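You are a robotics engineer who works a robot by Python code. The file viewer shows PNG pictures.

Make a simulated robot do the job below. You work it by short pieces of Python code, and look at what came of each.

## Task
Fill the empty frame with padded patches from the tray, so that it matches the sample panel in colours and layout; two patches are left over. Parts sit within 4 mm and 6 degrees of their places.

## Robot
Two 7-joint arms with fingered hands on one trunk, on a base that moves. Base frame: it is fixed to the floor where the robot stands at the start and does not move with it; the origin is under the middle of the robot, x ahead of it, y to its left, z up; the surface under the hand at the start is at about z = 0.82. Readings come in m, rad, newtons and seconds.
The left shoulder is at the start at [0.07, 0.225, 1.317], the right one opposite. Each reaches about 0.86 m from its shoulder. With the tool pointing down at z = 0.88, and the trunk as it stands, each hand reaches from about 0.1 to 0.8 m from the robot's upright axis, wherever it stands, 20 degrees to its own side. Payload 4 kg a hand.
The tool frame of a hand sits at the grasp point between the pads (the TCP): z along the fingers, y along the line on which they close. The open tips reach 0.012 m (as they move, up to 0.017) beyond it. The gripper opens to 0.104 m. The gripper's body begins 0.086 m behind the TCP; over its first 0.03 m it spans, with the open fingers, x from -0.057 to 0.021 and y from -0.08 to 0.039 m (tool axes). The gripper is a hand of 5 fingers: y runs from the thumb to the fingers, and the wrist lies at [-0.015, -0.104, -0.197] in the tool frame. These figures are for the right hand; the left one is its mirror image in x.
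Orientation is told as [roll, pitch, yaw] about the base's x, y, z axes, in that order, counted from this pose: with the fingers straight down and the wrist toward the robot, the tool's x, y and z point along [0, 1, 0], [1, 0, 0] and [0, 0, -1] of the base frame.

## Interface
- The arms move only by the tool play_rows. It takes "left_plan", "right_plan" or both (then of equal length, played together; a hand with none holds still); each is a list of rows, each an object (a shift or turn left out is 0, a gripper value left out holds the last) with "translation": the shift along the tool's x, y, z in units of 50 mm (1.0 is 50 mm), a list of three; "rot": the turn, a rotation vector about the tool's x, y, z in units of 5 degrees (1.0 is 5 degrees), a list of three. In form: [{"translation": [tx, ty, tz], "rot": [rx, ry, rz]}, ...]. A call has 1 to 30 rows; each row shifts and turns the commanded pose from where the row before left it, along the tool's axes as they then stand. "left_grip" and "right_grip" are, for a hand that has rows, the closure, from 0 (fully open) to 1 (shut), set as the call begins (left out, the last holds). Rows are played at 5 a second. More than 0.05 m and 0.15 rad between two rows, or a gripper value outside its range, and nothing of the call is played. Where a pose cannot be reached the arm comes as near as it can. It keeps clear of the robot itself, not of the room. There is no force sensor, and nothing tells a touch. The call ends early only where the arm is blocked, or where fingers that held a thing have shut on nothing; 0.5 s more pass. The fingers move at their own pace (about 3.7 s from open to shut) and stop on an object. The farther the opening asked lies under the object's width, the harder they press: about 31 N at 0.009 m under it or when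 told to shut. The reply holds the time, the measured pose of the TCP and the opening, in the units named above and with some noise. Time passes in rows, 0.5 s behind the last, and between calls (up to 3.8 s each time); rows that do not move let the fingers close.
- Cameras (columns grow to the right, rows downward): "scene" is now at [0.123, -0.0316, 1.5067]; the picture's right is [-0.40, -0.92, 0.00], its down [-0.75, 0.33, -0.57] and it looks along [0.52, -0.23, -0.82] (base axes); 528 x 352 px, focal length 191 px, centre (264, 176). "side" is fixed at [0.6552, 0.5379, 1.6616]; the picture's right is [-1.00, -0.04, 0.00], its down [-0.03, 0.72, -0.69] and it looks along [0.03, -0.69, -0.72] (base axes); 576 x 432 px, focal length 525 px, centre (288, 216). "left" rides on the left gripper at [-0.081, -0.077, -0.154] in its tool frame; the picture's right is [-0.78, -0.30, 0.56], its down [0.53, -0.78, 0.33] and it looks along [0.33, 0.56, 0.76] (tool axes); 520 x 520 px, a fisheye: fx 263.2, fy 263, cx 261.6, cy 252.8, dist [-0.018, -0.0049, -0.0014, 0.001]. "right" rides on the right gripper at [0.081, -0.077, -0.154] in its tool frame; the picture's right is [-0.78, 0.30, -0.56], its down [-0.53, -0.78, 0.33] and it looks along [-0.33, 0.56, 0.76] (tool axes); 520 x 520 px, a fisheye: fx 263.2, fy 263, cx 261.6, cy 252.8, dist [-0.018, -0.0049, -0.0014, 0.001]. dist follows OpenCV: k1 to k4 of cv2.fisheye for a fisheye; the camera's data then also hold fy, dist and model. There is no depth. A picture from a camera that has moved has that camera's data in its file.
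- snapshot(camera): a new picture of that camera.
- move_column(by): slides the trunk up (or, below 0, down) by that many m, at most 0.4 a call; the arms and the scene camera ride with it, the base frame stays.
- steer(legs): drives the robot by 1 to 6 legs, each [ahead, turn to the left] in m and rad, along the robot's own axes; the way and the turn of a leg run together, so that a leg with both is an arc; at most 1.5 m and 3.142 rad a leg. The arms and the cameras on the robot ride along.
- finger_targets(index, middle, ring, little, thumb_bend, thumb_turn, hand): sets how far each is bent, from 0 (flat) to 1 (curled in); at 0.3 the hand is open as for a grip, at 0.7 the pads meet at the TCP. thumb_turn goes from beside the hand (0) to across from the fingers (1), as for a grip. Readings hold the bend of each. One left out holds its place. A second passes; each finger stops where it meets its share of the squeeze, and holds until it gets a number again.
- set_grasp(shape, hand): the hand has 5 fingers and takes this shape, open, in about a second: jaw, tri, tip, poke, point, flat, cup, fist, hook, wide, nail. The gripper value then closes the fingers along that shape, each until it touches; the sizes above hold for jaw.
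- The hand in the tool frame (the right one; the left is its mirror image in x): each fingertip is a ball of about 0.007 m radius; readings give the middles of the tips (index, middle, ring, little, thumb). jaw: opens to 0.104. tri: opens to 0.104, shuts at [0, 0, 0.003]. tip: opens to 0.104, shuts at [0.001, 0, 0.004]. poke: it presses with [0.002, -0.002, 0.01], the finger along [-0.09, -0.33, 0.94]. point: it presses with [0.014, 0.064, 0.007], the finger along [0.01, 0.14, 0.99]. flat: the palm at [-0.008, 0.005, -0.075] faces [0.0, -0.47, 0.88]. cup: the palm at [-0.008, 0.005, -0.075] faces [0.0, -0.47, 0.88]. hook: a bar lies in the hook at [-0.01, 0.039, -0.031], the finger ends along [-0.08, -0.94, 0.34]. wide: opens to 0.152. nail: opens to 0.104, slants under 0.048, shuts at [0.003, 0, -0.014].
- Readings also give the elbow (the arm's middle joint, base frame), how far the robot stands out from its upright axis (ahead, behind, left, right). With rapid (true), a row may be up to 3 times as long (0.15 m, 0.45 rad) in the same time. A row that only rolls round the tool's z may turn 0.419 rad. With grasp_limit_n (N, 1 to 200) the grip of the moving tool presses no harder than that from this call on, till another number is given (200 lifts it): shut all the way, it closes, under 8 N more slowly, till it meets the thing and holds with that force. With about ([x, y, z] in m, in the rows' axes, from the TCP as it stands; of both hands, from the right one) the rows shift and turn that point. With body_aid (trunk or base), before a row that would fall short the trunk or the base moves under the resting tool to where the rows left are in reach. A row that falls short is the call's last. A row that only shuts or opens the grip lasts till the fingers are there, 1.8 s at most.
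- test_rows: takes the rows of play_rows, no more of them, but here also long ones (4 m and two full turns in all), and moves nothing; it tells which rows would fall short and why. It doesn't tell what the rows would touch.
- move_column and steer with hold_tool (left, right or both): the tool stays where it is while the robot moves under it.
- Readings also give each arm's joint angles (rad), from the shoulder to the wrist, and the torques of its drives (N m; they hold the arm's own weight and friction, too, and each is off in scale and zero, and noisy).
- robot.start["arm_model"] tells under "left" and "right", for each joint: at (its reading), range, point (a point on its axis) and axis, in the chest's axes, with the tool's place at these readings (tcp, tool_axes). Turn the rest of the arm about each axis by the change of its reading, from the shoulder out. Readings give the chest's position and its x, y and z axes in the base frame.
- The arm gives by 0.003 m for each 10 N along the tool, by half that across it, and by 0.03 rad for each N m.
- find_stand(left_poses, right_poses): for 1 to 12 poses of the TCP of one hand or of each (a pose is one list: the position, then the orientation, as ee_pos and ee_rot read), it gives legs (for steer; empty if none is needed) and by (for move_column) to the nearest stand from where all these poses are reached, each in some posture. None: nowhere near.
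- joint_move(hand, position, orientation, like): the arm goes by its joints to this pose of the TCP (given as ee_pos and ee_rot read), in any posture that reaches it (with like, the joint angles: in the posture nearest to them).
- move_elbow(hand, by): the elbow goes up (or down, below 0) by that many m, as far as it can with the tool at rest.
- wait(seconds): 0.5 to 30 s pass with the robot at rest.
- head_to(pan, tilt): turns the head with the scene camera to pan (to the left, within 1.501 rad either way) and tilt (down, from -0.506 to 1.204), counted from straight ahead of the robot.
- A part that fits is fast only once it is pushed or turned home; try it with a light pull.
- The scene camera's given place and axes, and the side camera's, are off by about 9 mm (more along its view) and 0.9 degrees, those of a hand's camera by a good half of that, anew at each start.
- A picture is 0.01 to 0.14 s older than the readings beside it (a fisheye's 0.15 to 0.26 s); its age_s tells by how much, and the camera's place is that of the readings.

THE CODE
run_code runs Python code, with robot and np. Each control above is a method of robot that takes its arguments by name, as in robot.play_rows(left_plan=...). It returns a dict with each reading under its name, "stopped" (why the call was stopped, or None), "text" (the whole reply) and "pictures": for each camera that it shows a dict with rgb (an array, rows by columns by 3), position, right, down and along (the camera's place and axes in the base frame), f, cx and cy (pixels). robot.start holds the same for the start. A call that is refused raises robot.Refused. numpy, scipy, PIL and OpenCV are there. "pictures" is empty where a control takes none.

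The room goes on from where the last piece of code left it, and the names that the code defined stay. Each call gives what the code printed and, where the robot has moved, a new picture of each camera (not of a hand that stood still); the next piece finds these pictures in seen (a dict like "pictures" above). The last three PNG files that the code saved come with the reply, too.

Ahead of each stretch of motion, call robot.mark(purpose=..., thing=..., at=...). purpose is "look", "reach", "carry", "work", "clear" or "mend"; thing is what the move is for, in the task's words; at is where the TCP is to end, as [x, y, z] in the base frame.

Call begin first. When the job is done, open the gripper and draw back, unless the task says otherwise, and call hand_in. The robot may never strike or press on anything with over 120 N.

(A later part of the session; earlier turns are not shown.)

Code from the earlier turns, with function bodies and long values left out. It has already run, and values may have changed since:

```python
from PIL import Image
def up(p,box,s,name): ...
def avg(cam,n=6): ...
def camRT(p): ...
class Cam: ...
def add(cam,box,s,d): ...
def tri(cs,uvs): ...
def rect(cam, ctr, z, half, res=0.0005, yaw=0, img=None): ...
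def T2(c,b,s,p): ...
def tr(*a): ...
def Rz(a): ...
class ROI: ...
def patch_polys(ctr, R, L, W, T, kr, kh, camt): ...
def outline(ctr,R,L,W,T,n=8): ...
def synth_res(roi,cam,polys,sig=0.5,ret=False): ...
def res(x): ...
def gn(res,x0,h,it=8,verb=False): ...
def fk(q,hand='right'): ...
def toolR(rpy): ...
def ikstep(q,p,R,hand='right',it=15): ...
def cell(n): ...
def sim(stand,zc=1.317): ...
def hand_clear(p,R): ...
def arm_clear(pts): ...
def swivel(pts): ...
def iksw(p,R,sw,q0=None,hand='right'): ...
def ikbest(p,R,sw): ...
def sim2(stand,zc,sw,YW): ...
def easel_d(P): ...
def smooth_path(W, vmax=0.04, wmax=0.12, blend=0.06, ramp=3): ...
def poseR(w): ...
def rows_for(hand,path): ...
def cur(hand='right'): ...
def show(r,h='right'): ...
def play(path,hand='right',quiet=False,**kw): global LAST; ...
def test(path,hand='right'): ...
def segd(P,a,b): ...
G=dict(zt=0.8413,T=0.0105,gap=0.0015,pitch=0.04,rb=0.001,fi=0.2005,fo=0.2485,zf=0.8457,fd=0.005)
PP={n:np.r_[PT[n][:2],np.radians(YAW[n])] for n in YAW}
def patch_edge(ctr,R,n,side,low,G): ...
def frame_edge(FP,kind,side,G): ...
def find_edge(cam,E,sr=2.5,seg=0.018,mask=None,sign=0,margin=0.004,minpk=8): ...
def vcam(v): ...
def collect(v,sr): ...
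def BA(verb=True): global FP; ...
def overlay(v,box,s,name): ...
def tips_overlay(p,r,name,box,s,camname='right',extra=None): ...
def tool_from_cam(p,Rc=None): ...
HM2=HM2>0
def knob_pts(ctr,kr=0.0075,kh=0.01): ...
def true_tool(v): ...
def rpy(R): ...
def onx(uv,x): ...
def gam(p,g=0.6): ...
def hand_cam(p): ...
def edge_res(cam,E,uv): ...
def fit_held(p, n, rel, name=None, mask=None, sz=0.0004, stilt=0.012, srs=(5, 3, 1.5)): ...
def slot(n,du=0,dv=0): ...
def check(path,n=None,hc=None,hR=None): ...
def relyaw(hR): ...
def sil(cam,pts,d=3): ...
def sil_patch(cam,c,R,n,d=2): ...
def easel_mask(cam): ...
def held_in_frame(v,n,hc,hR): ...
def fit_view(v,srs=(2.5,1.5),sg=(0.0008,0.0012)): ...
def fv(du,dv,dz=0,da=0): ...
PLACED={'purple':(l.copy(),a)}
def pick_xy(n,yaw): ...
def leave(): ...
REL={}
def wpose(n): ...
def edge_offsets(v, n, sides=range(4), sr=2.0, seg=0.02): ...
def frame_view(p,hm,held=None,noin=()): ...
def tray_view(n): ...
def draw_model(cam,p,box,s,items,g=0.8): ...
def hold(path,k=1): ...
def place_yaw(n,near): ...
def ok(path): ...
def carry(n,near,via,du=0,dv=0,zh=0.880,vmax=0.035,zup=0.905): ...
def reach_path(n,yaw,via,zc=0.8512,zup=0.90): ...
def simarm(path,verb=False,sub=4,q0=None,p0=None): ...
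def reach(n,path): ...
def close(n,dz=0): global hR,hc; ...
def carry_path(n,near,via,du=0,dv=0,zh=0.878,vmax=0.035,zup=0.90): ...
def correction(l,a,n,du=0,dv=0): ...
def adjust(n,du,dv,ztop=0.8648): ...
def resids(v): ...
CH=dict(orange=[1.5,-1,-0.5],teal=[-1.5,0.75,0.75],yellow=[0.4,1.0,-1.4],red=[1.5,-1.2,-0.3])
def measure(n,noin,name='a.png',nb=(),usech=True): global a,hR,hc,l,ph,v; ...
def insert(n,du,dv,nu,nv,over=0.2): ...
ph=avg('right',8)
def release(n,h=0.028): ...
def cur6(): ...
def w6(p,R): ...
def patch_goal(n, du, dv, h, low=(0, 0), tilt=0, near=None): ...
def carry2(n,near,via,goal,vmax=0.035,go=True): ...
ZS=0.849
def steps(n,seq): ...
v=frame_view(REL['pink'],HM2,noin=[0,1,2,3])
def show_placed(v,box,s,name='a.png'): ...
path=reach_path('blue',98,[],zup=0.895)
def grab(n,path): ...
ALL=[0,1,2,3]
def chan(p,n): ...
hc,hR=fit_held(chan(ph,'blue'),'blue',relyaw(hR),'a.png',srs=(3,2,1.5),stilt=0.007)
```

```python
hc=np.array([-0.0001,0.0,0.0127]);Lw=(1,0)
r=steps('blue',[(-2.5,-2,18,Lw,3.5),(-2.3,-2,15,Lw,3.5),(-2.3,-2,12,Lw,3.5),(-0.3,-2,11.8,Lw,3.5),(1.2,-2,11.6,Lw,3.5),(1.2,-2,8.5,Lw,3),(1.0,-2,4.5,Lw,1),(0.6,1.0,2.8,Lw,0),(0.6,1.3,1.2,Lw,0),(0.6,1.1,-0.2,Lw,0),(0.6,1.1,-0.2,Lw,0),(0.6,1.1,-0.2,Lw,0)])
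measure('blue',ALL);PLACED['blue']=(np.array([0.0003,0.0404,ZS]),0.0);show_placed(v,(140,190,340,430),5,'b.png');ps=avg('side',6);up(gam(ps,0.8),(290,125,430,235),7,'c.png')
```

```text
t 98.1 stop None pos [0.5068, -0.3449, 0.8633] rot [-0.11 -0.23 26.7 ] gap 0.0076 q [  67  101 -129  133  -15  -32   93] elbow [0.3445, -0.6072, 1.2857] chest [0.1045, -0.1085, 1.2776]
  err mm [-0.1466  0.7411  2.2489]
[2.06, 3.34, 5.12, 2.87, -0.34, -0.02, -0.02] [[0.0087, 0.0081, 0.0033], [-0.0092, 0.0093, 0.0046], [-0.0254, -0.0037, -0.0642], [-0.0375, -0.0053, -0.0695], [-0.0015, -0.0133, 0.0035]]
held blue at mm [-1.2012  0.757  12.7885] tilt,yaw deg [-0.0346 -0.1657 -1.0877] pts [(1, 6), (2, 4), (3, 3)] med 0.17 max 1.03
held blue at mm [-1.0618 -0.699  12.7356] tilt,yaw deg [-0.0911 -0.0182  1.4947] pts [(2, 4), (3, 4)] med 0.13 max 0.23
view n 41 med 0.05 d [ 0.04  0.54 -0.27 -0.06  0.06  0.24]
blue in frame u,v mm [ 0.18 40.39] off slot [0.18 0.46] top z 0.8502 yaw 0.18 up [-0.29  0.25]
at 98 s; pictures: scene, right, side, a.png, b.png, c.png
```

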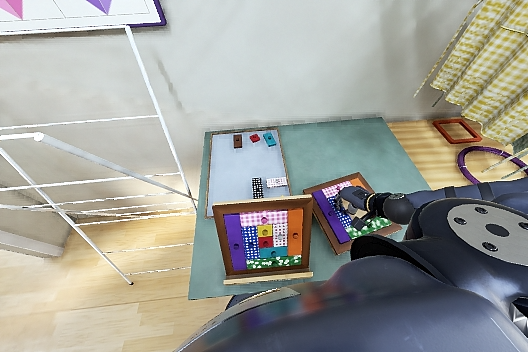

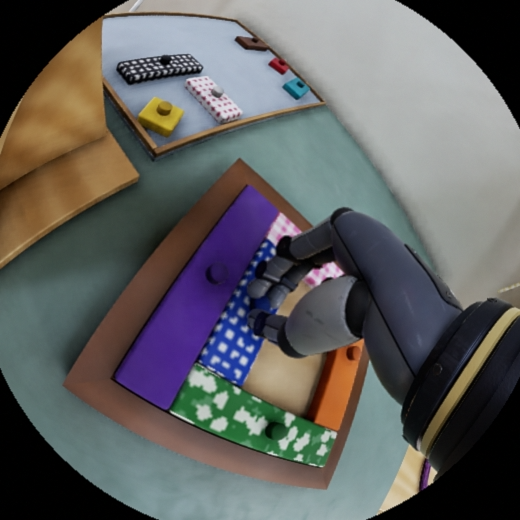

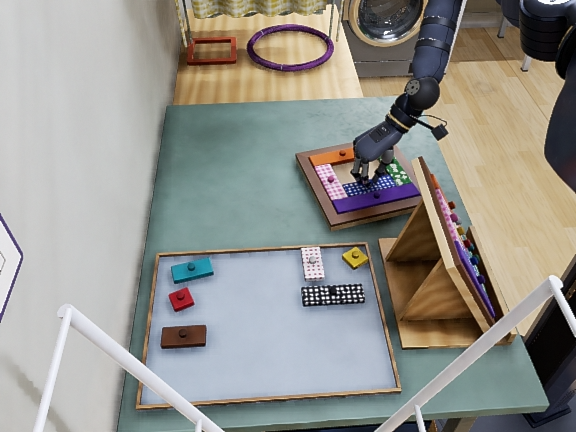

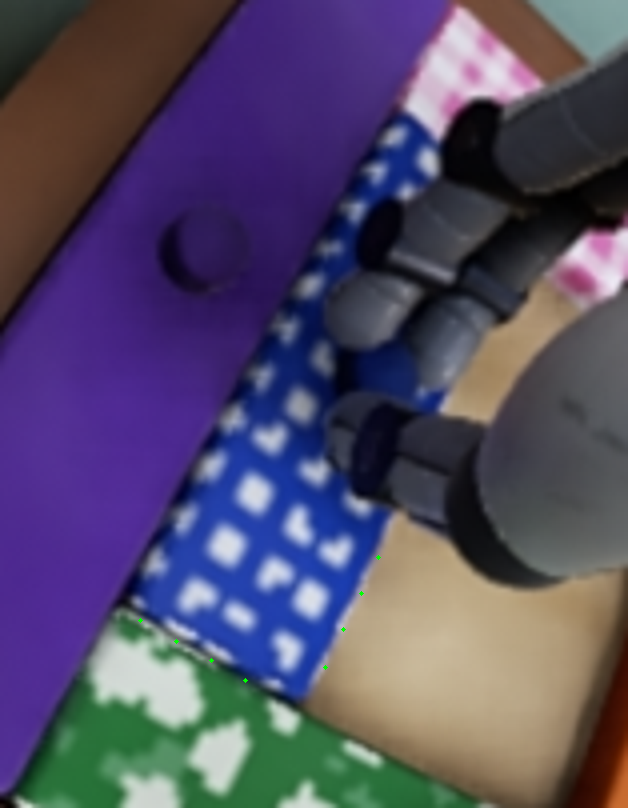

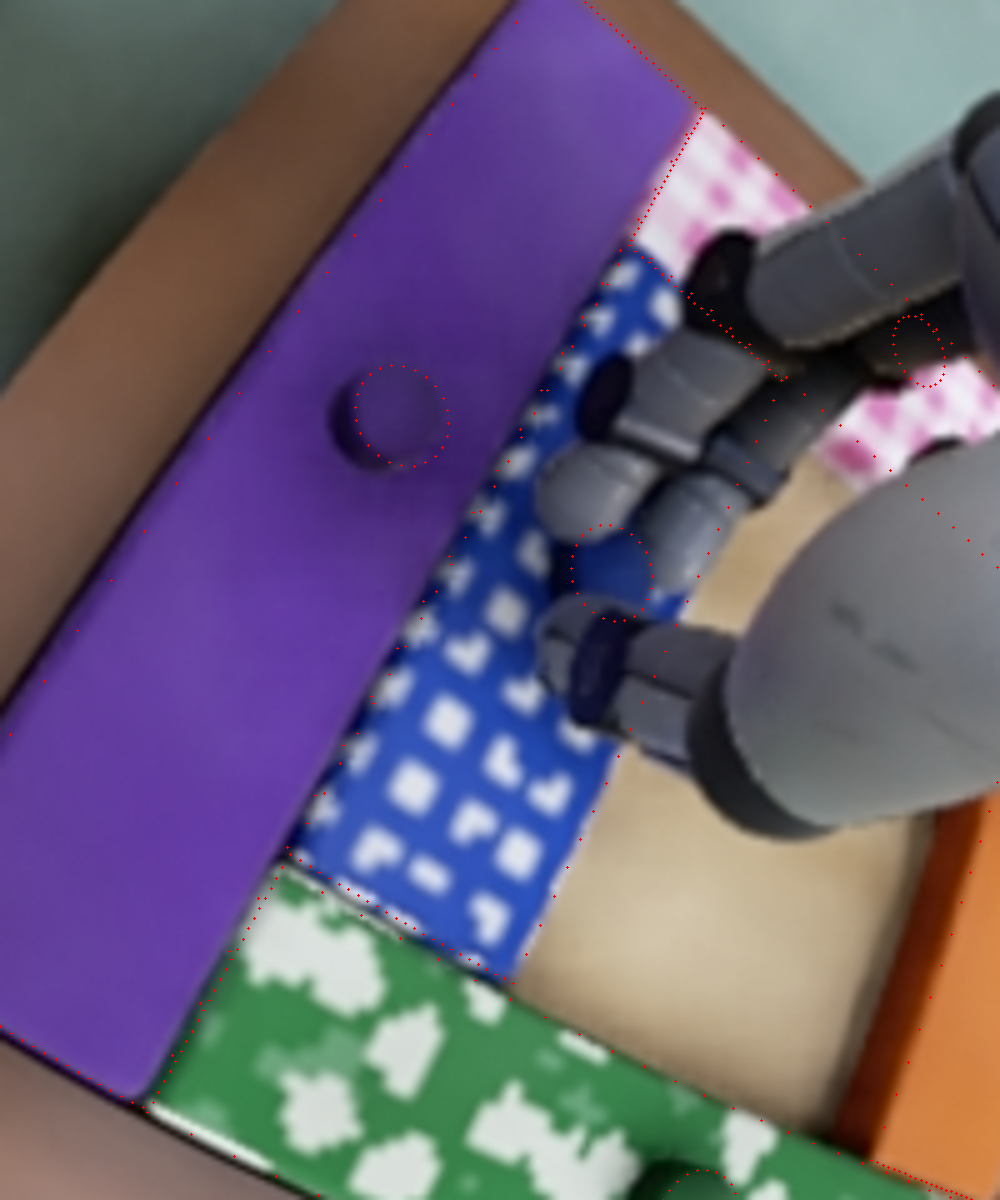

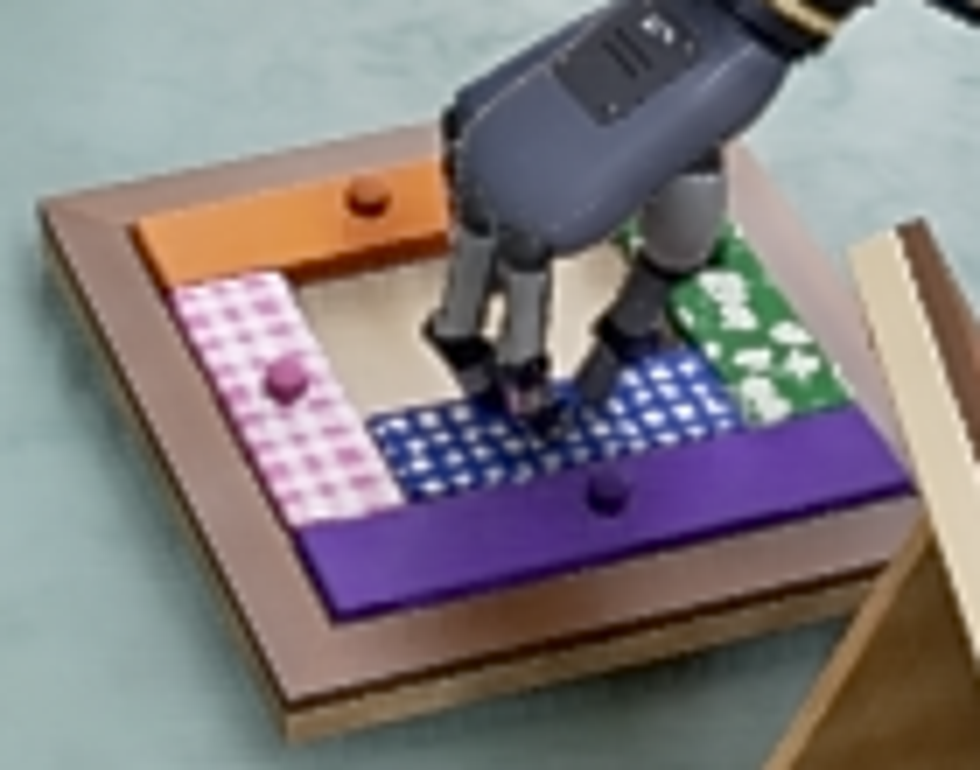

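```python
release('blue');v=frame_view(REL['blue'],HM2,noin=ALL);edge_offsets(v,'blue',seg=0.012);show_placed(v,(100,160,360,470),4)
path=reach_path('teal',20,[[0.66,-0.27,0.893,24]],zup=0.893);check(path);q=simarm(path,True);ok(path)
s=slot('teal');e=path[-1];p2=smooth_path([e,e+[0,0,0.05,0],[s[0],s[1],0.90,np.radians(110)],[s[0],s[1],0.86,np.radians(110)]]);check(p2);simarm(p2,q0=q,p0=e)
```

```text
t 99.8 stop None pos [0.507, -0.3441, 0.8915] rot [-0.06  0.23 26.76] gap 0.0292 q [  60  106 -117  137   -5  -31   85] elbow [0.3277, -0.6106, 1.3061] chest [0.1055, -0.1084, 1.2757]
  err mm [ 0.0534  1.5411 -0.5511]
view n 41 med 0.04 d [ 0.44  0.37  1.44  0.11  0.26 -1.05]
  blue side 3 [[-49.4, 20.0], [-37.1, 20.1], [24.1, 21.1]]
rows 17 hand-easel 0.025 at row 3
[ 0.515 -0.342  0.892  0.463] [  60.  105. -116.  136.   -3.  -31.   84.] 129.0 [ 0.333 -0.607  1.302] 0.138
[ 0.534 -0.332  0.892  0.457] [  60.  102. -112.  135.    2.  -32.   82.] 126.0 [ 0.349 -0.604  1.294] 0.128
[ 0.565 -0.317  0.892  0.448] [  61.   97. -108.  132.   10.  -34.   78.] 120.0 [ 0.373 -0.597  1.281] 0.116
[ 0.599 -0.3    0.893  0.437] [  62.   92. -105.  127.   18.  -36.   74.] 115.0 [ 0.398 -0.586  1.267] 0.106
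[ 0.632 -0.281  0.893  0.427] [  64.   86. -103.  123.   24.  -38.   71.] 111.0 [ 0.424 -0.573  1.255] 0.102
[ 0.665 -0.261  0.893  0.417] [  66.   81. -101.  117.   29.  -40.   68.] 108.0 [ 0.449 -0.555  1.244] 0.105
[ 0.696 -0.239  0.893  0.407] [  68.   75. -100.  112.   34.  -41.   66.] 105.0 [ 0.474 -0.535  1.234] 0.115
[ 0.726 -0.215  0.893  0.397] [  70.   69. -100.  106.   38.  -42.   64.] 103.0 [ 0.497 -0.512  1.227] 0.131
[ 0.756 -0.191  0.893  0.387] [ 71.  64. -99.  99.  41. -42.  62.] 102.0 [ 0.518 -0.485  1.22 ] 0.146
[ 0.785 -0.167  0.893  0.378] [ 73.  58. -99.  91.  45. -42.  60.] 101.0 [ 0.537 -0.457  1.215] 0.159
[ 0.815 -0.143  0.893  0.368] [ 74.  51. -99.  83.  49. -41.  57.] 100.0 [ 0.553 -0.425  1.211] 0.168
[ 0.844 -0.118  0.89   0.358] [ 74.  45. -99.  73.  54. -40.  52.] 100.0 [ 0.566 -0.389  1.205] 0.16
[ 0.868 -0.099  0.883  0.35 ] [ 74.  38. -98.  63.  58. -38.  48.] 100.0 [ 0.574 -0.355  1.198] 0.144
[ 0.872 -0.095  0.867  0.349] [ 72.  36. -98.  59.  59. -36.  46.] 100.0 [ 0.574 -0.343  1.188] 0.135
[ 0.872 -0.095  0.86   0.349] [ 72.  36. -98.  58.  59. -36.  46.] 100.0 [ 0.573 -0.34   1.185] 0.132
[ 0.872 -0.095  0.854  0.349] [ 71.  35. -98.  57.  59. -35.  46.] 100.0 [ 0.573 -0.338  1.182] 0.129
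[ 0.872 -0.095  0.851  0.349] [ 71.  35. -98.  56.  59. -35.  46.] 100.0 [ 0.572 -0.336  1.18 ] 0.128
arm-easel 0.102 end q [ 71.  35. -98.  56.  59. -35.  46.] swivel 100.0 emax 0.0002 max step 10.0
every row is in reach
rows 18 hand-easel 0.103 at row 8
arm-easel 0.132 end q [  67.  101. -115.  106.  132.  -48. -116.] swivel 128.0 emax 0.0002 max step 17.0
at 100 s; pictures: scene, right, side, a.png
```

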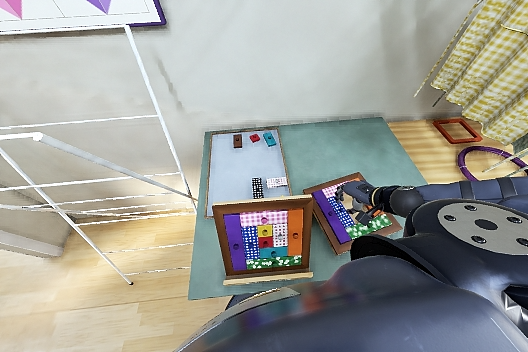

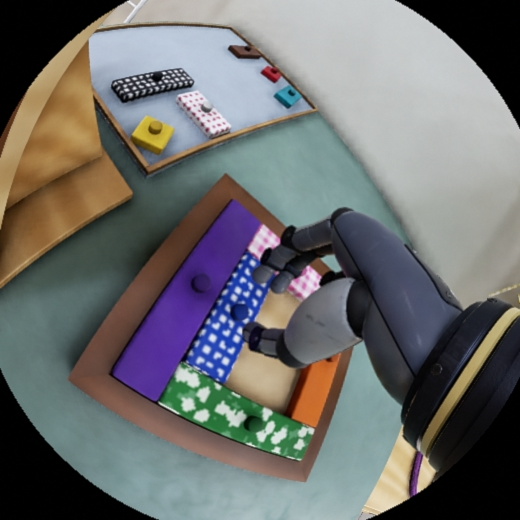

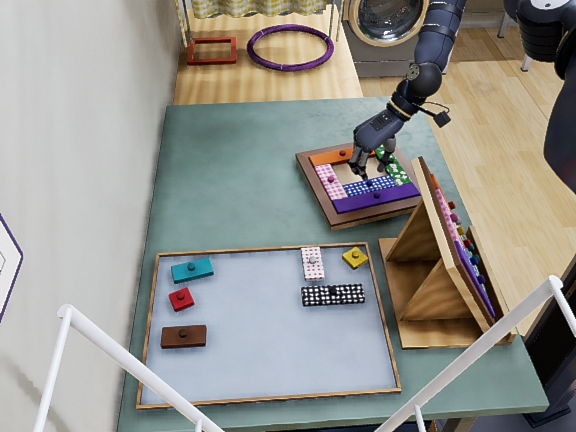

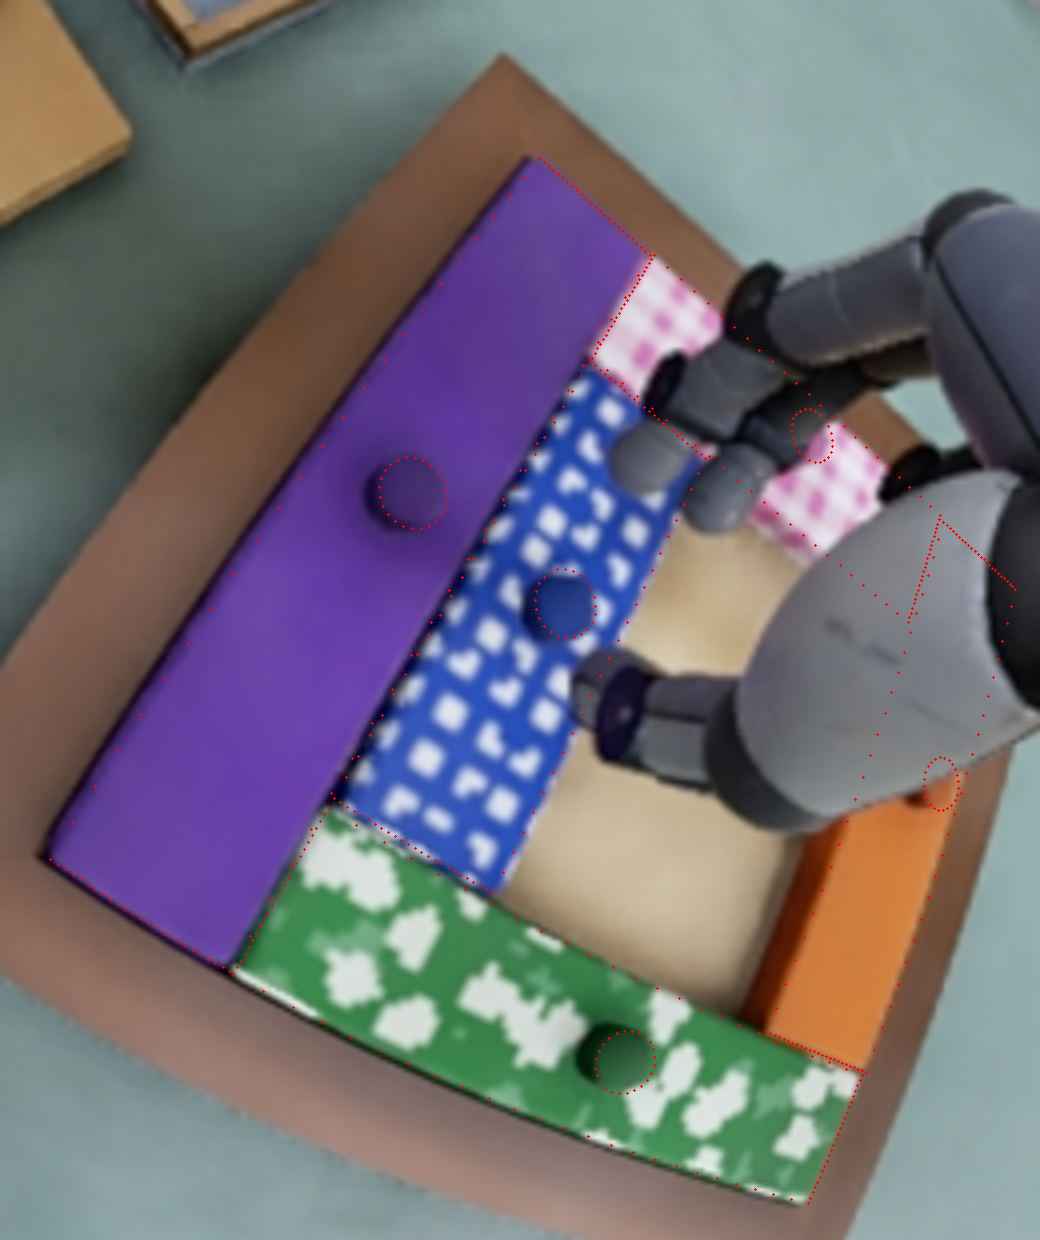

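```python
path=reach_path('teal',20,[[0.66,-0.29,0.893,25]],zup=0.893);check(path);simarm(path)
r=grab('teal',path)
carry2('teal',110,[],(2,-2.3,19.5,(0,1),4.5),go=False)
```

```text
rows 17 hand-easel 0.036 at row 3
arm-easel 0.116 end q [ 70.  35. -97.  56.  58. -35.  46.] swivel 99.0 emax 0.0002 max step 10.0
every row is in reach
t 103.5 stop None pos [0.8723, -0.0945, 0.8519] rot [ 0.11 -0.06 20.23] gap 0.0292 q [ 69  35 -95  56  58 -36  44] elbow [0.5696, -0.3368, 1.1752] chest [0.1054, -0.1082, 1.276]
  err mm [0.2524 0.8349 0.7   ]
[16.85, 1.53, 6.26, 0.2, -0.18, 0.52, -0.04]
view n 18 med 0.32 d [-0.38 -0.41  1.4  -0.11  0.12  0.51]
knob in tool [-2.4172 -0.802  11.9069] tool yaw [ 0.0426 -0.1102 20.1805]
Traceback (most recent call last):
  File "code66", line 3, in <module>
    r=grab('teal',path)
  File "code61", line 4, in grab
    assert np.hypot(k[0],k[1])<0.0025 and r['right_ee_pos'][2]<0.8535 and not r['stopped']
           ^^^^^^^^^^^^^^^^^^^^^^^^^^^^^^^^^^^^^^^^^^^^^^^^^^^^^^^^^^^^^^^^^^^^^^^^^^^^^^^
AssertionError
at 103 s; pictures: scene, right, side, a.png
```

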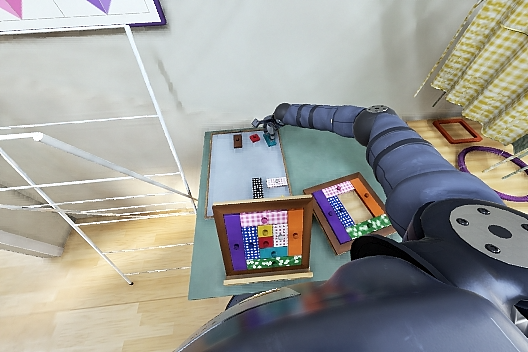

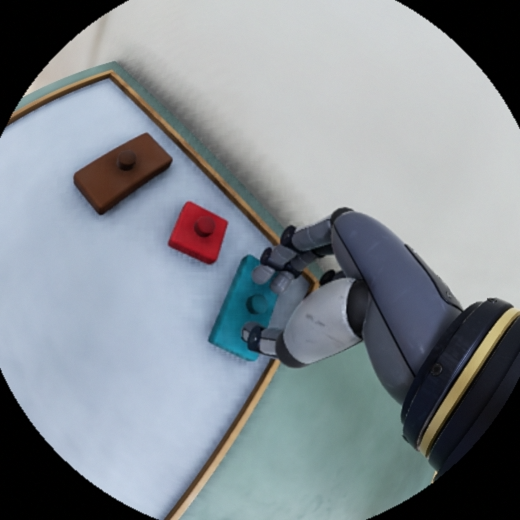

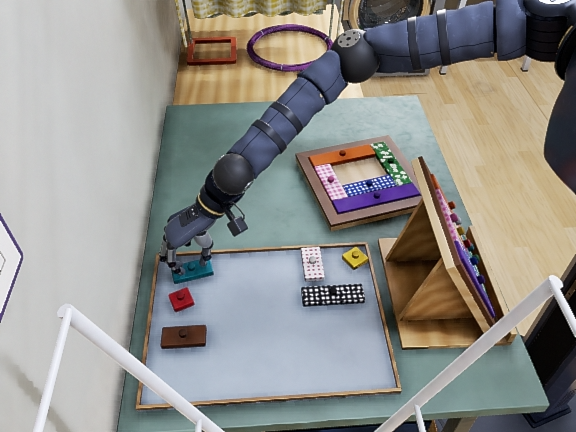

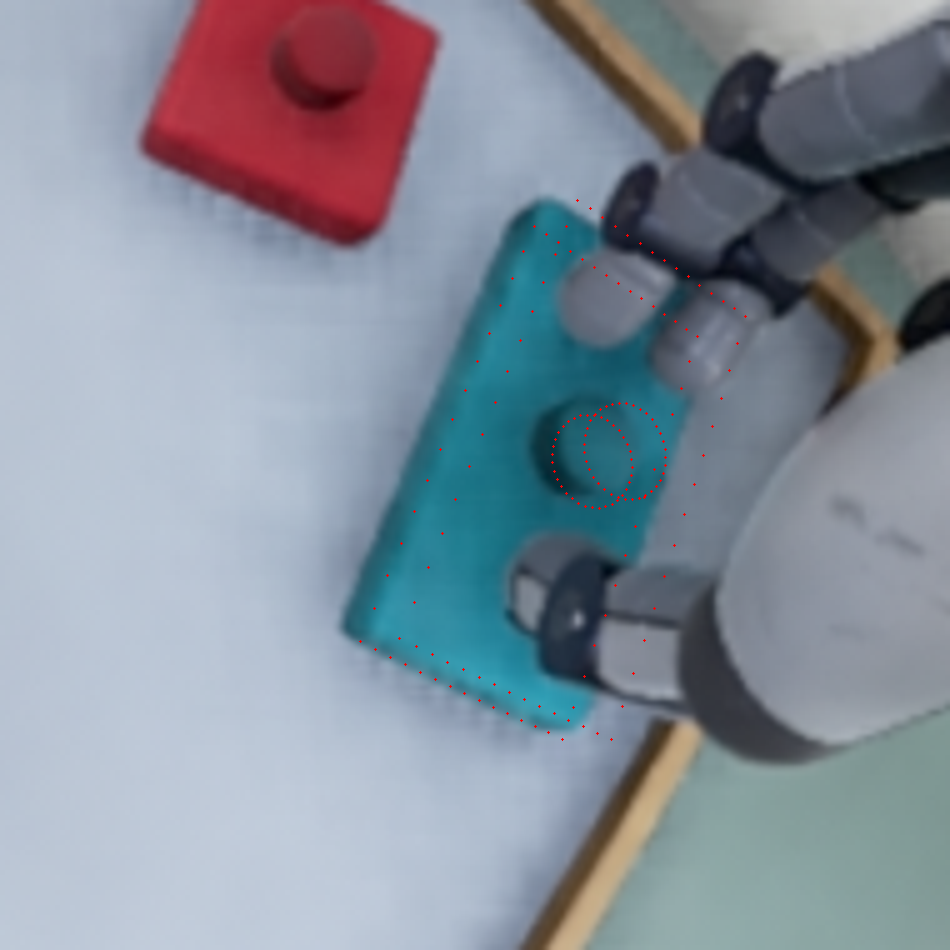

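```python
r=close('teal');up(gam(avg('right',3),0.7),(225,245,325,365),6,'b.png')
carry2('teal',110,[],(2,-2.3,19.5,(0,1),4.5),go=False)
```

```text
t 106.0 stop None pos [0.8718, -0.0949, 0.8524] rot [ 0.   -0.06 20.11] gap 0.0032 q [ 69  35 -95  56  58 -36  45] elbow [0.5677, -0.3359, 1.1759] chest [0.105, -0.1083, 1.2759]
  err mm [-0.2476  0.4349  1.2   ]
[[0.0091, 0.0074, 0.0049], [-0.0085, 0.0087, 0.0036], [-0.0241, -0.0059, -0.0648], [-0.037, -0.0061, -0.0701], [0.0004, -0.0118, 0.003]] [16.59, 1.43, 6.1, 0.15, -0.21, 0.6, -0.05]
held teal at mm [-0.6493 -1.3007 12.8423] tilt,yaw deg [ 0.0513 -0.0455  1.3469] pts [(1, 9), (2, 4), (3, 1)] med 0.04 max 0.17
rows 24 hand-easel 0.101 at row 11 patch-easel 0.122
arm-easel 0.126 end q [  65.  105. -109.  112.  122.  -47. -105.] swivel 124.0 emax 0.0002 max step 13.0
every row is in reach
at 106 s; pictures: scene, right, side, a.png, b.png
```

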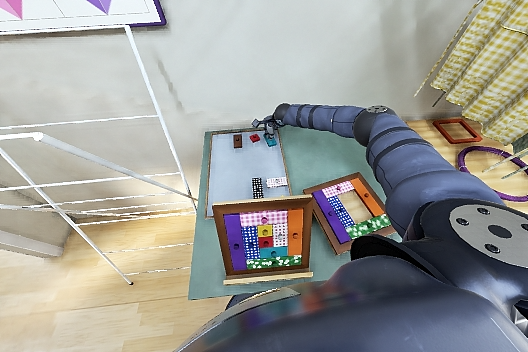

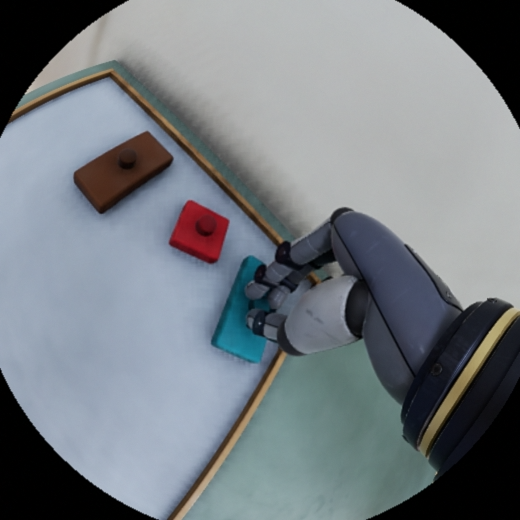

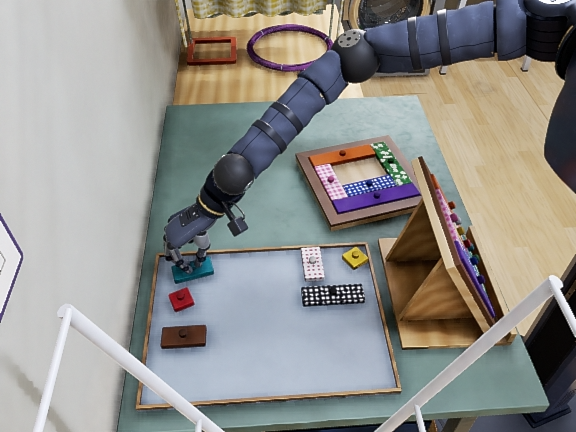

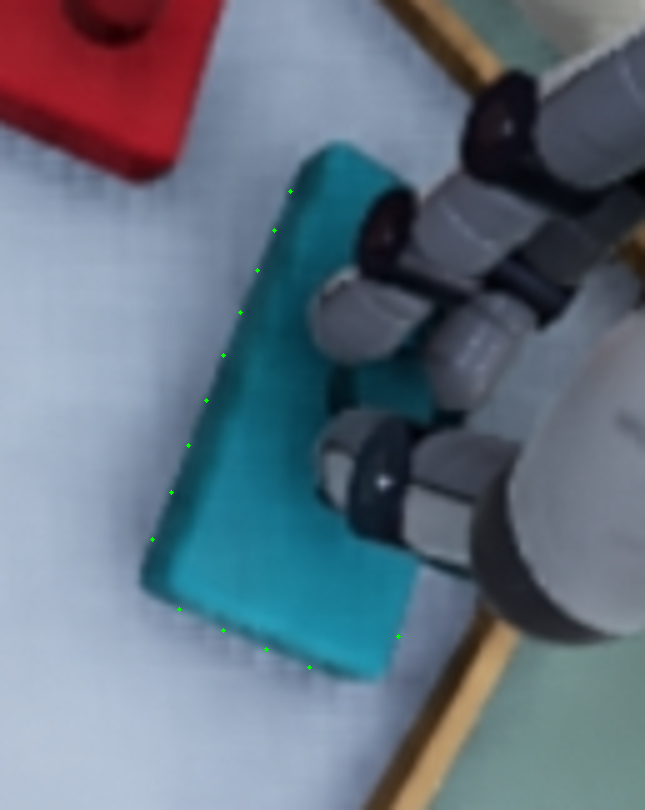

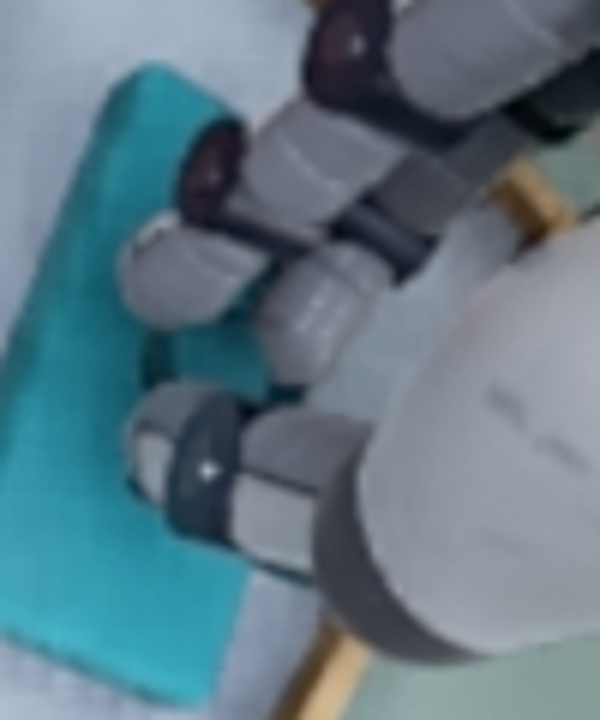

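```python
r=carry2('teal',110,[],(2.5,-2.3,19.5,(0,1),4.5))
KN=np.array([-0.0004,-0.0008,0.0128]);measure('teal',ALL,nb=['orange','green']);show_placed(v,(60,160,370,480),3,'b.png')
```

```text
rows 24 hand-easel 0.102 at row 11 patch-easel 0.122
arm-easel 0.126 end q [  65.  105. -109.  112.  122.  -47. -105.] swivel 124.0 emax 0.0002 max step 13.0
every row is in reach
t 110.9 stop None pos [0.4892, -0.4154, 0.8821] rot [ -0.34   4.58 108.86] gap 0.0036 q [  65  105 -109  112  122  -47 -105] elbow [0.3342, -0.6096, 1.3008] chest [0.1054, -0.1084, 1.2753]
  err mm [ 0.1884 -0.5746  0.9447]
[1.96, 5.07, 5.44, 0.87, 0.64, -0.07, -0.01] [[0.0104, 0.0059, 0.0036], [-0.0081, 0.0088, 0.0019], [-0.0252, -0.0048, -0.0657], [-0.037, -0.0061, -0.0701], [0.0013, -0.0116, 0.0028]]
held teal at mm [ 0.1156 -1.1194 12.8087] tilt,yaw deg [-0.0085  0.0779  0.0233] pts [(1, 9), (2, 4), (3, 1)] med 0.03 max 0.09
held teal at mm [ 0.0027 -1.8896 12.8953] tilt,yaw deg [ 0.1028 -0.0961  0.017 ] pts [(1, 9), (2, 4), (3, 1)] med 0.05 max 0.26
view n 42 med 0.05 d [-1.19 -0.9  -0.51 -1.19  0.22  0.78]
  orange side 0 [[98.8, -88.1], [98.6, -72.5]]
  orange side 1 [[82.8, -58.6], [64.2, -58.7], [45.4, -60.5], [26.8, -60.8], [8.1, -60.8]]
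  orange side 3 [[-47.9, -100.4], [-29.2, -100.3], [-10.6, -100.3], [8.1, -100.3], [26.7, -100.1], [45.4, -100.0], [64.0, -99.9], [82.6, -99.8]]
  green side 0 [[-73.1, 59.9], [-88.7, 59.9]]
  green side 2 [[-88.9, -99.9], [-73.4, -99.9]]
  green side 3 [[-61.1, -85.5], [-60.8, -66.8], [-61.8, -48.1], [-61.4, -29.4], [-61.8, -10.7], [-61.5, 8.0], [-61.3, 26.7], [-60.3, 45.6]]
teal in frame u,v mm [-39.94 -21.63] off slot [-0.02 -1.67] top z 0.8692 yaw 0.07 up [0.09 4.45]
at 111 s; pictures: scene, right, side, a.png, b.png
```

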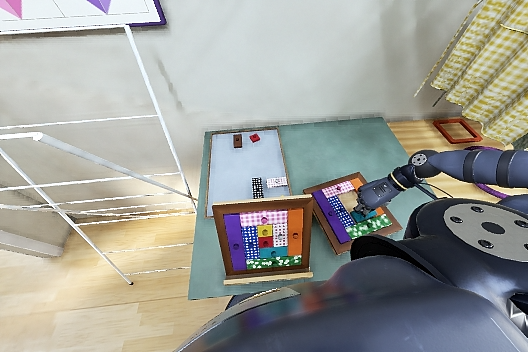

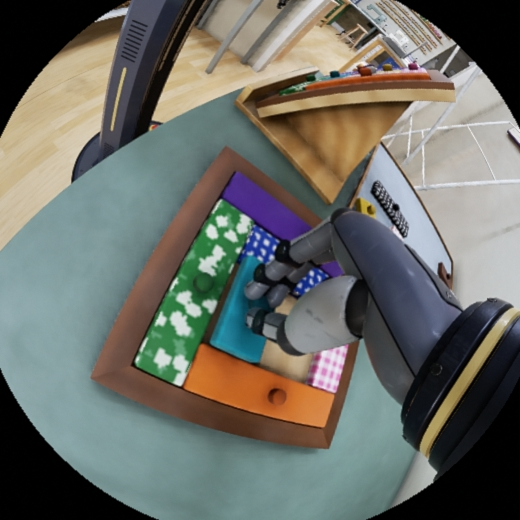

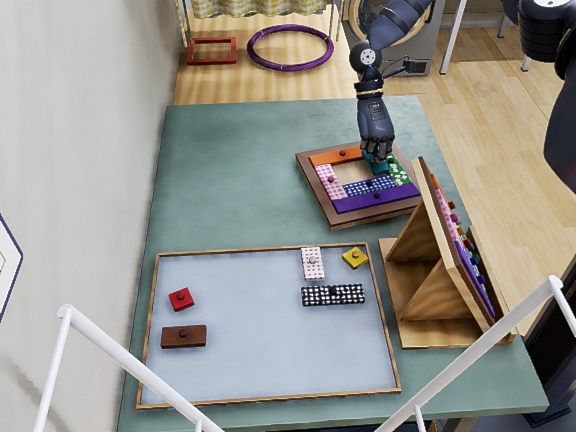

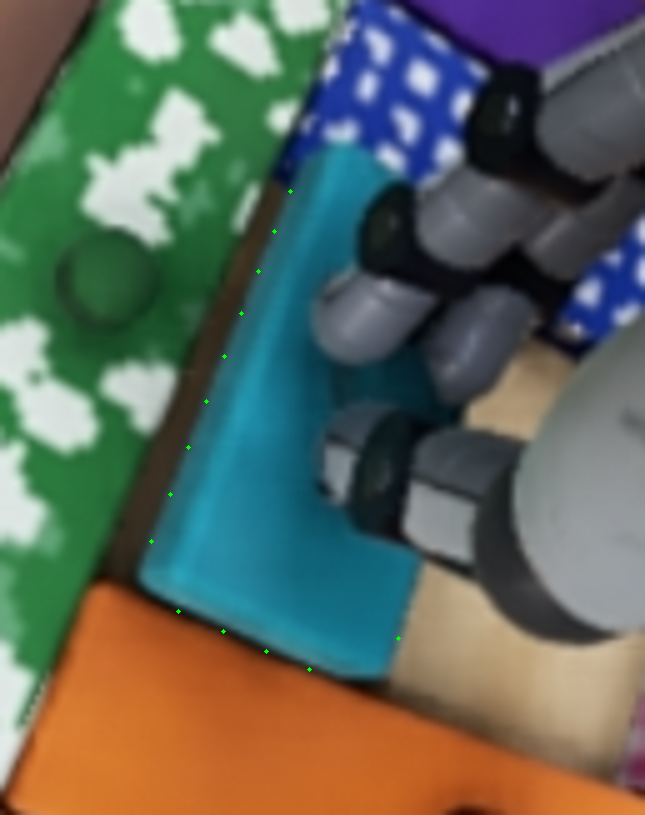

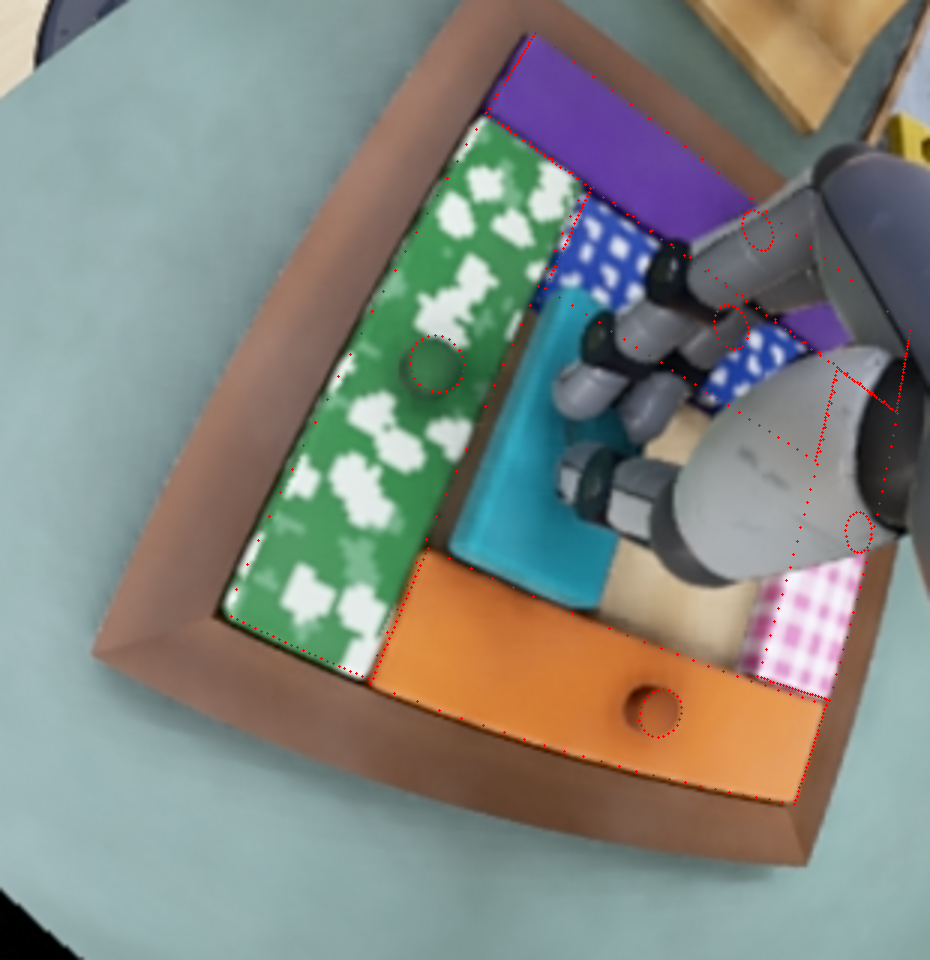

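```python
hc=np.array([0.0,-0.0014,0.0128]);Lw=(0,1)
r=steps('teal',[(1.5,-2.3,17,Lw,4.5),(1.5,-2.3,12,Lw,4.5),(1.5,-0.2,11.8,Lw,4.5),(1.5,1.4,11.6,Lw,4.5),(1.5,1.4,8.5,Lw,3.8),(1.5,1.2,4.5,Lw,1.3),(-1.7,0.7,2.8,Lw,0),(-2.1,0.7,1.4,Lw,0),(-1.9,0.7,0,Lw,0),(-1.9,0.7,0,Lw,0),(-1.9,0.7,0,Lw,0)])
measure('teal',ALL,usech=False);PLACED['teal']=(np.array([-0.0412,-0.0192,ZS]),0.0);show_placed(v,(140,190,360,430),5,'b.png')
```

```text
t 113.2 stop None pos [0.4874, -0.415, 0.8634] rot [ -0.34   0.   108.86] gap 0.0037 q [  65  102 -114  107  132  -47 -116] elbow [0.3489, -0.6037, 1.2911] chest [0.1052, -0.1083, 1.2754]
  err mm [ 0.4871 -0.3563  2.3869]
[1.93, 4.78, 4.53, 1.23, 0.51, -0.34, 0.06] [[0.0104, 0.0059, 0.0036], [-0.0091, 0.0089, 0.003], [-0.0252, -0.0048, -0.0657], [-0.037, -0.0061, -0.0701], [0.0009, -0.0134, 0.0034]]
held teal at mm [-0.5489 -1.4704 12.827 ] tilt,yaw deg [-0.0139 -0.1303 -0.599 ] pts [(1, 3), (2, 4), (3, 1)] med 0.09 max 0.4
view n 27 med 0.05 d [-0.82 -0.36 -0.16  0.19 -0.15  1.06]
teal in frame u,v mm [-40.87 -19.54] off slot [-0.95  0.42] top z 0.8493 yaw -0.53 up [-0.34 -0.15]
at 113 s; pictures: scene, right, side, a.png, b.png
```

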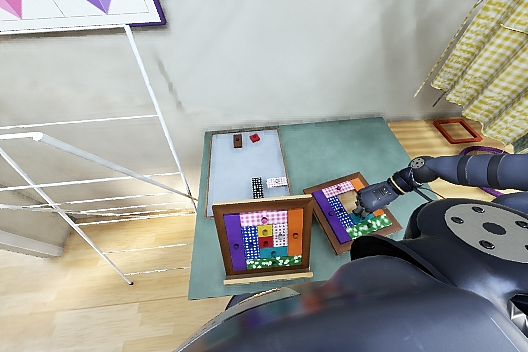

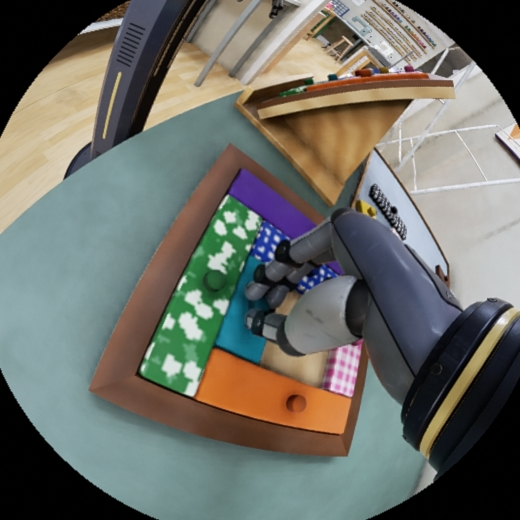

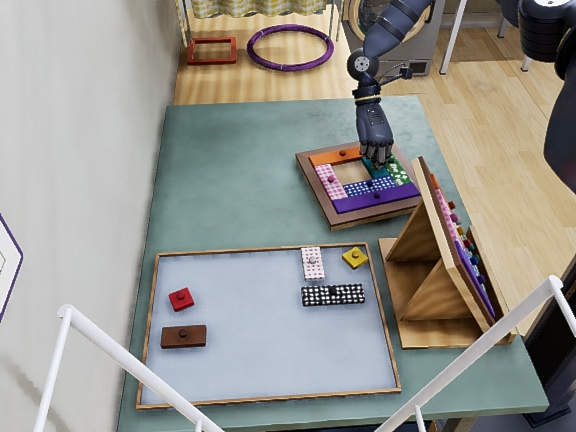

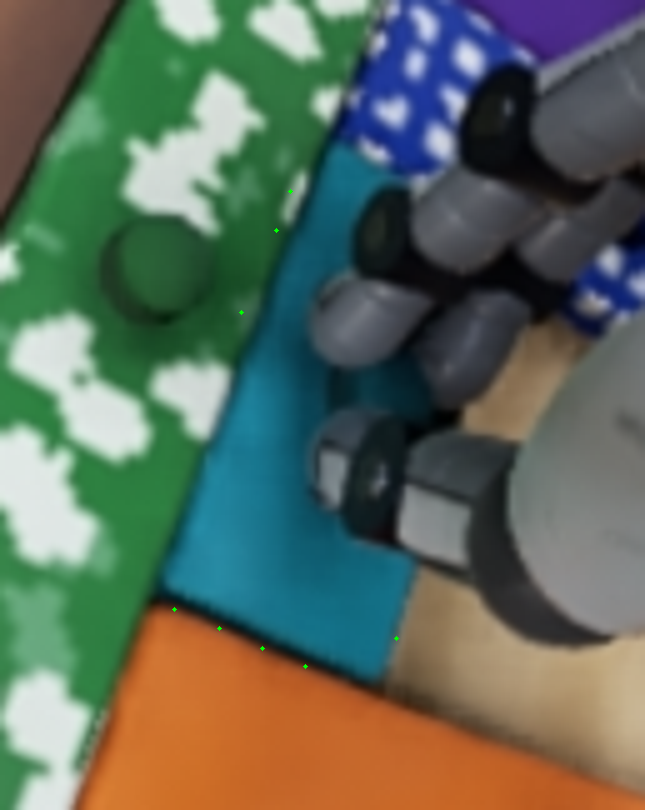

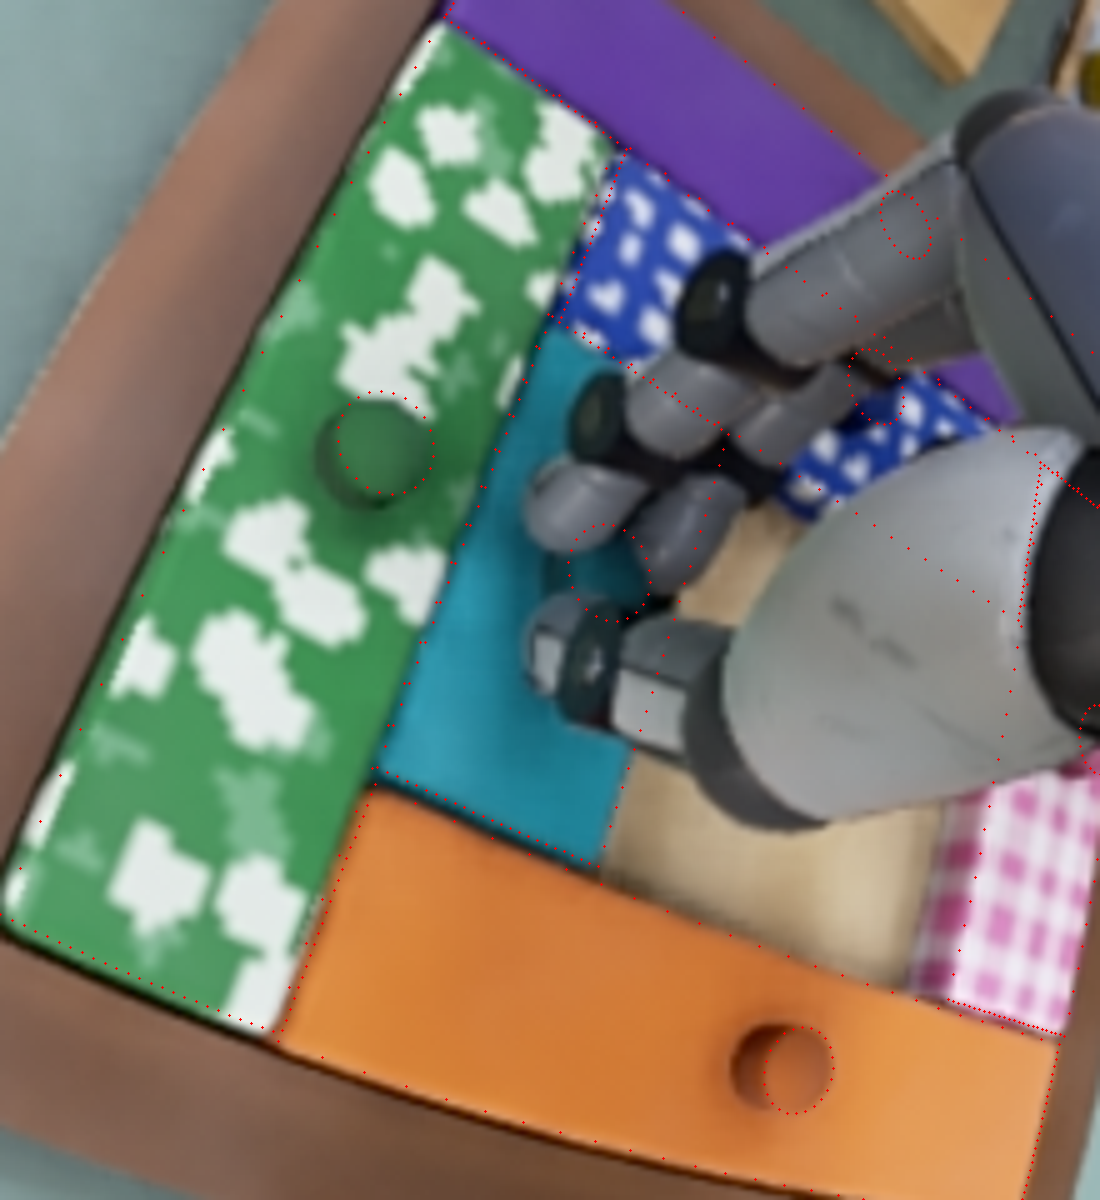

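```python
PLACED['green']=(np.array([-0.0806,-0.0202,ZS]),0.0)
release('teal');v=frame_view(REL['teal'],HM2,noin=ALL);edge_offsets(v,'teal',seg=0.012);show_placed(v,(80,140,370,460),3,'b.png')
path=reach_path('white',100,[[0.59,-0.27,0.893,104]],zup=0.893);check(path);q=simarm(path,True);ok(path)
s=slot('white');e=path[-1];p2=smooth_path([e,e+[0,0,0.05,0],[0.62,-0.27,0.905,np.radians(62)],[s[0],s[1],0.90,np.radians(22)],[s[0],s[1],0.86,np.radians(22)]]);check(p2);simarm(p2,q0=q,p0=e)
```

```text
t 115.1 stop None pos [0.4866, -0.4151, 0.893] rot [  0.06  -0.17 108.86] gap 0.0269 q [  66  105 -109  110  129  -51 -111] elbow [0.3305, -0.6116, 1.3004] chest [0.1053, -0.1084, 1.2753]
  err mm [-0.3129 -0.4563  0.9869]
view n 26 med 0.05 d [-0.66  0.6  -1.2  -0.43 -0.3   0.78]
  teal side 0 [[-52.2, 20.2]]
  teal side 3 [[-21.0, -2.0]]
rows 14 hand-easel 0.065 at row 9
[ 0.492 -0.407  0.892  1.895] [  66.  105. -108.  110.  129.  -51. -109.] 123.0 [ 0.334 -0.607  1.297] 0.23
[ 0.505 -0.39   0.892  1.885] [  66.  102. -107.  110.  128.  -50. -106.] 122.0 [ 0.347 -0.604  1.291] 0.23
[ 0.524 -0.362  0.892  1.868] [  66.   98. -105.  110.  126.  -48.  -99.] 119.0 [ 0.369 -0.598  1.281] 0.218
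[ 0.546 -0.331  0.893  1.85 ] [  67.   93. -104.  109.  125.  -47.  -93.] 115.0 [ 0.394 -0.588  1.27 ] 0.2
[ 0.567 -0.299  0.893  1.832] [  68.   88. -103.  108.  122.  -45.  -86.] 112.0 [ 0.419 -0.575  1.259] 0.184
[ 0.585 -0.265  0.893  1.814] [  69.   82. -102.  106.  120.  -44.  -80.] 110.0 [ 0.444 -0.559  1.249] 0.171
[ 0.6   -0.23   0.893  1.797] [  71.   77. -102.  105.  118.  -43.  -74.] 107.0 [ 0.468 -0.541  1.241] 0.159
[ 0.612 -0.194  0.893  1.779] [  72.   71. -102.  103.  115.  -41.  -67.] 105.0 [ 0.49  -0.519  1.233] 0.151
[ 0.622 -0.158  0.891  1.762] [  73.   66. -102.  101.  113.  -40.  -61.] 104.0 [ 0.511 -0.495  1.227] 0.143
[ 0.63  -0.128  0.884  1.748] [  73.   61. -103.   98.  111.  -38.  -58.] 103.0 [ 0.528 -0.471  1.219] 0.139
[ 0.632 -0.124  0.867  1.745] [  71.   59. -103.   95.  112.  -36.  -59.] 104.0 [ 0.531 -0.463  1.211] 0.134
[ 0.632 -0.124  0.86   1.745] [  70.   58. -103.   95.  112.  -36.  -60.] 104.0 [ 0.532 -0.461  1.207] 0.133
[ 0.632 -0.124  0.854  1.745] [  70.   58. -103.   94.  112.  -35.  -61.] 104.0 [ 0.532 -0.46   1.204] 0.132
[ 0.632 -0.124  0.851  1.745] [  69.   58. -103.   93.  113.  -35.  -61.] 104.0 [ 0.532 -0.459  1.203] 0.131
arm-easel 0.131 end q [  69.   58. -103.   93.  113.  -35.  -61.] swivel 104.0 emax 0.0001 max step 7.0
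every row is in reach
rows 16 hand-easel 0.052 at row 4
arm-easel 0.133 end q [  96.  116. -141.  122.   28.  -22.   45.] swivel 116.0 emax 0.0002 max step 12.0
at 115 s; pictures: scene, right, side, b.png
```

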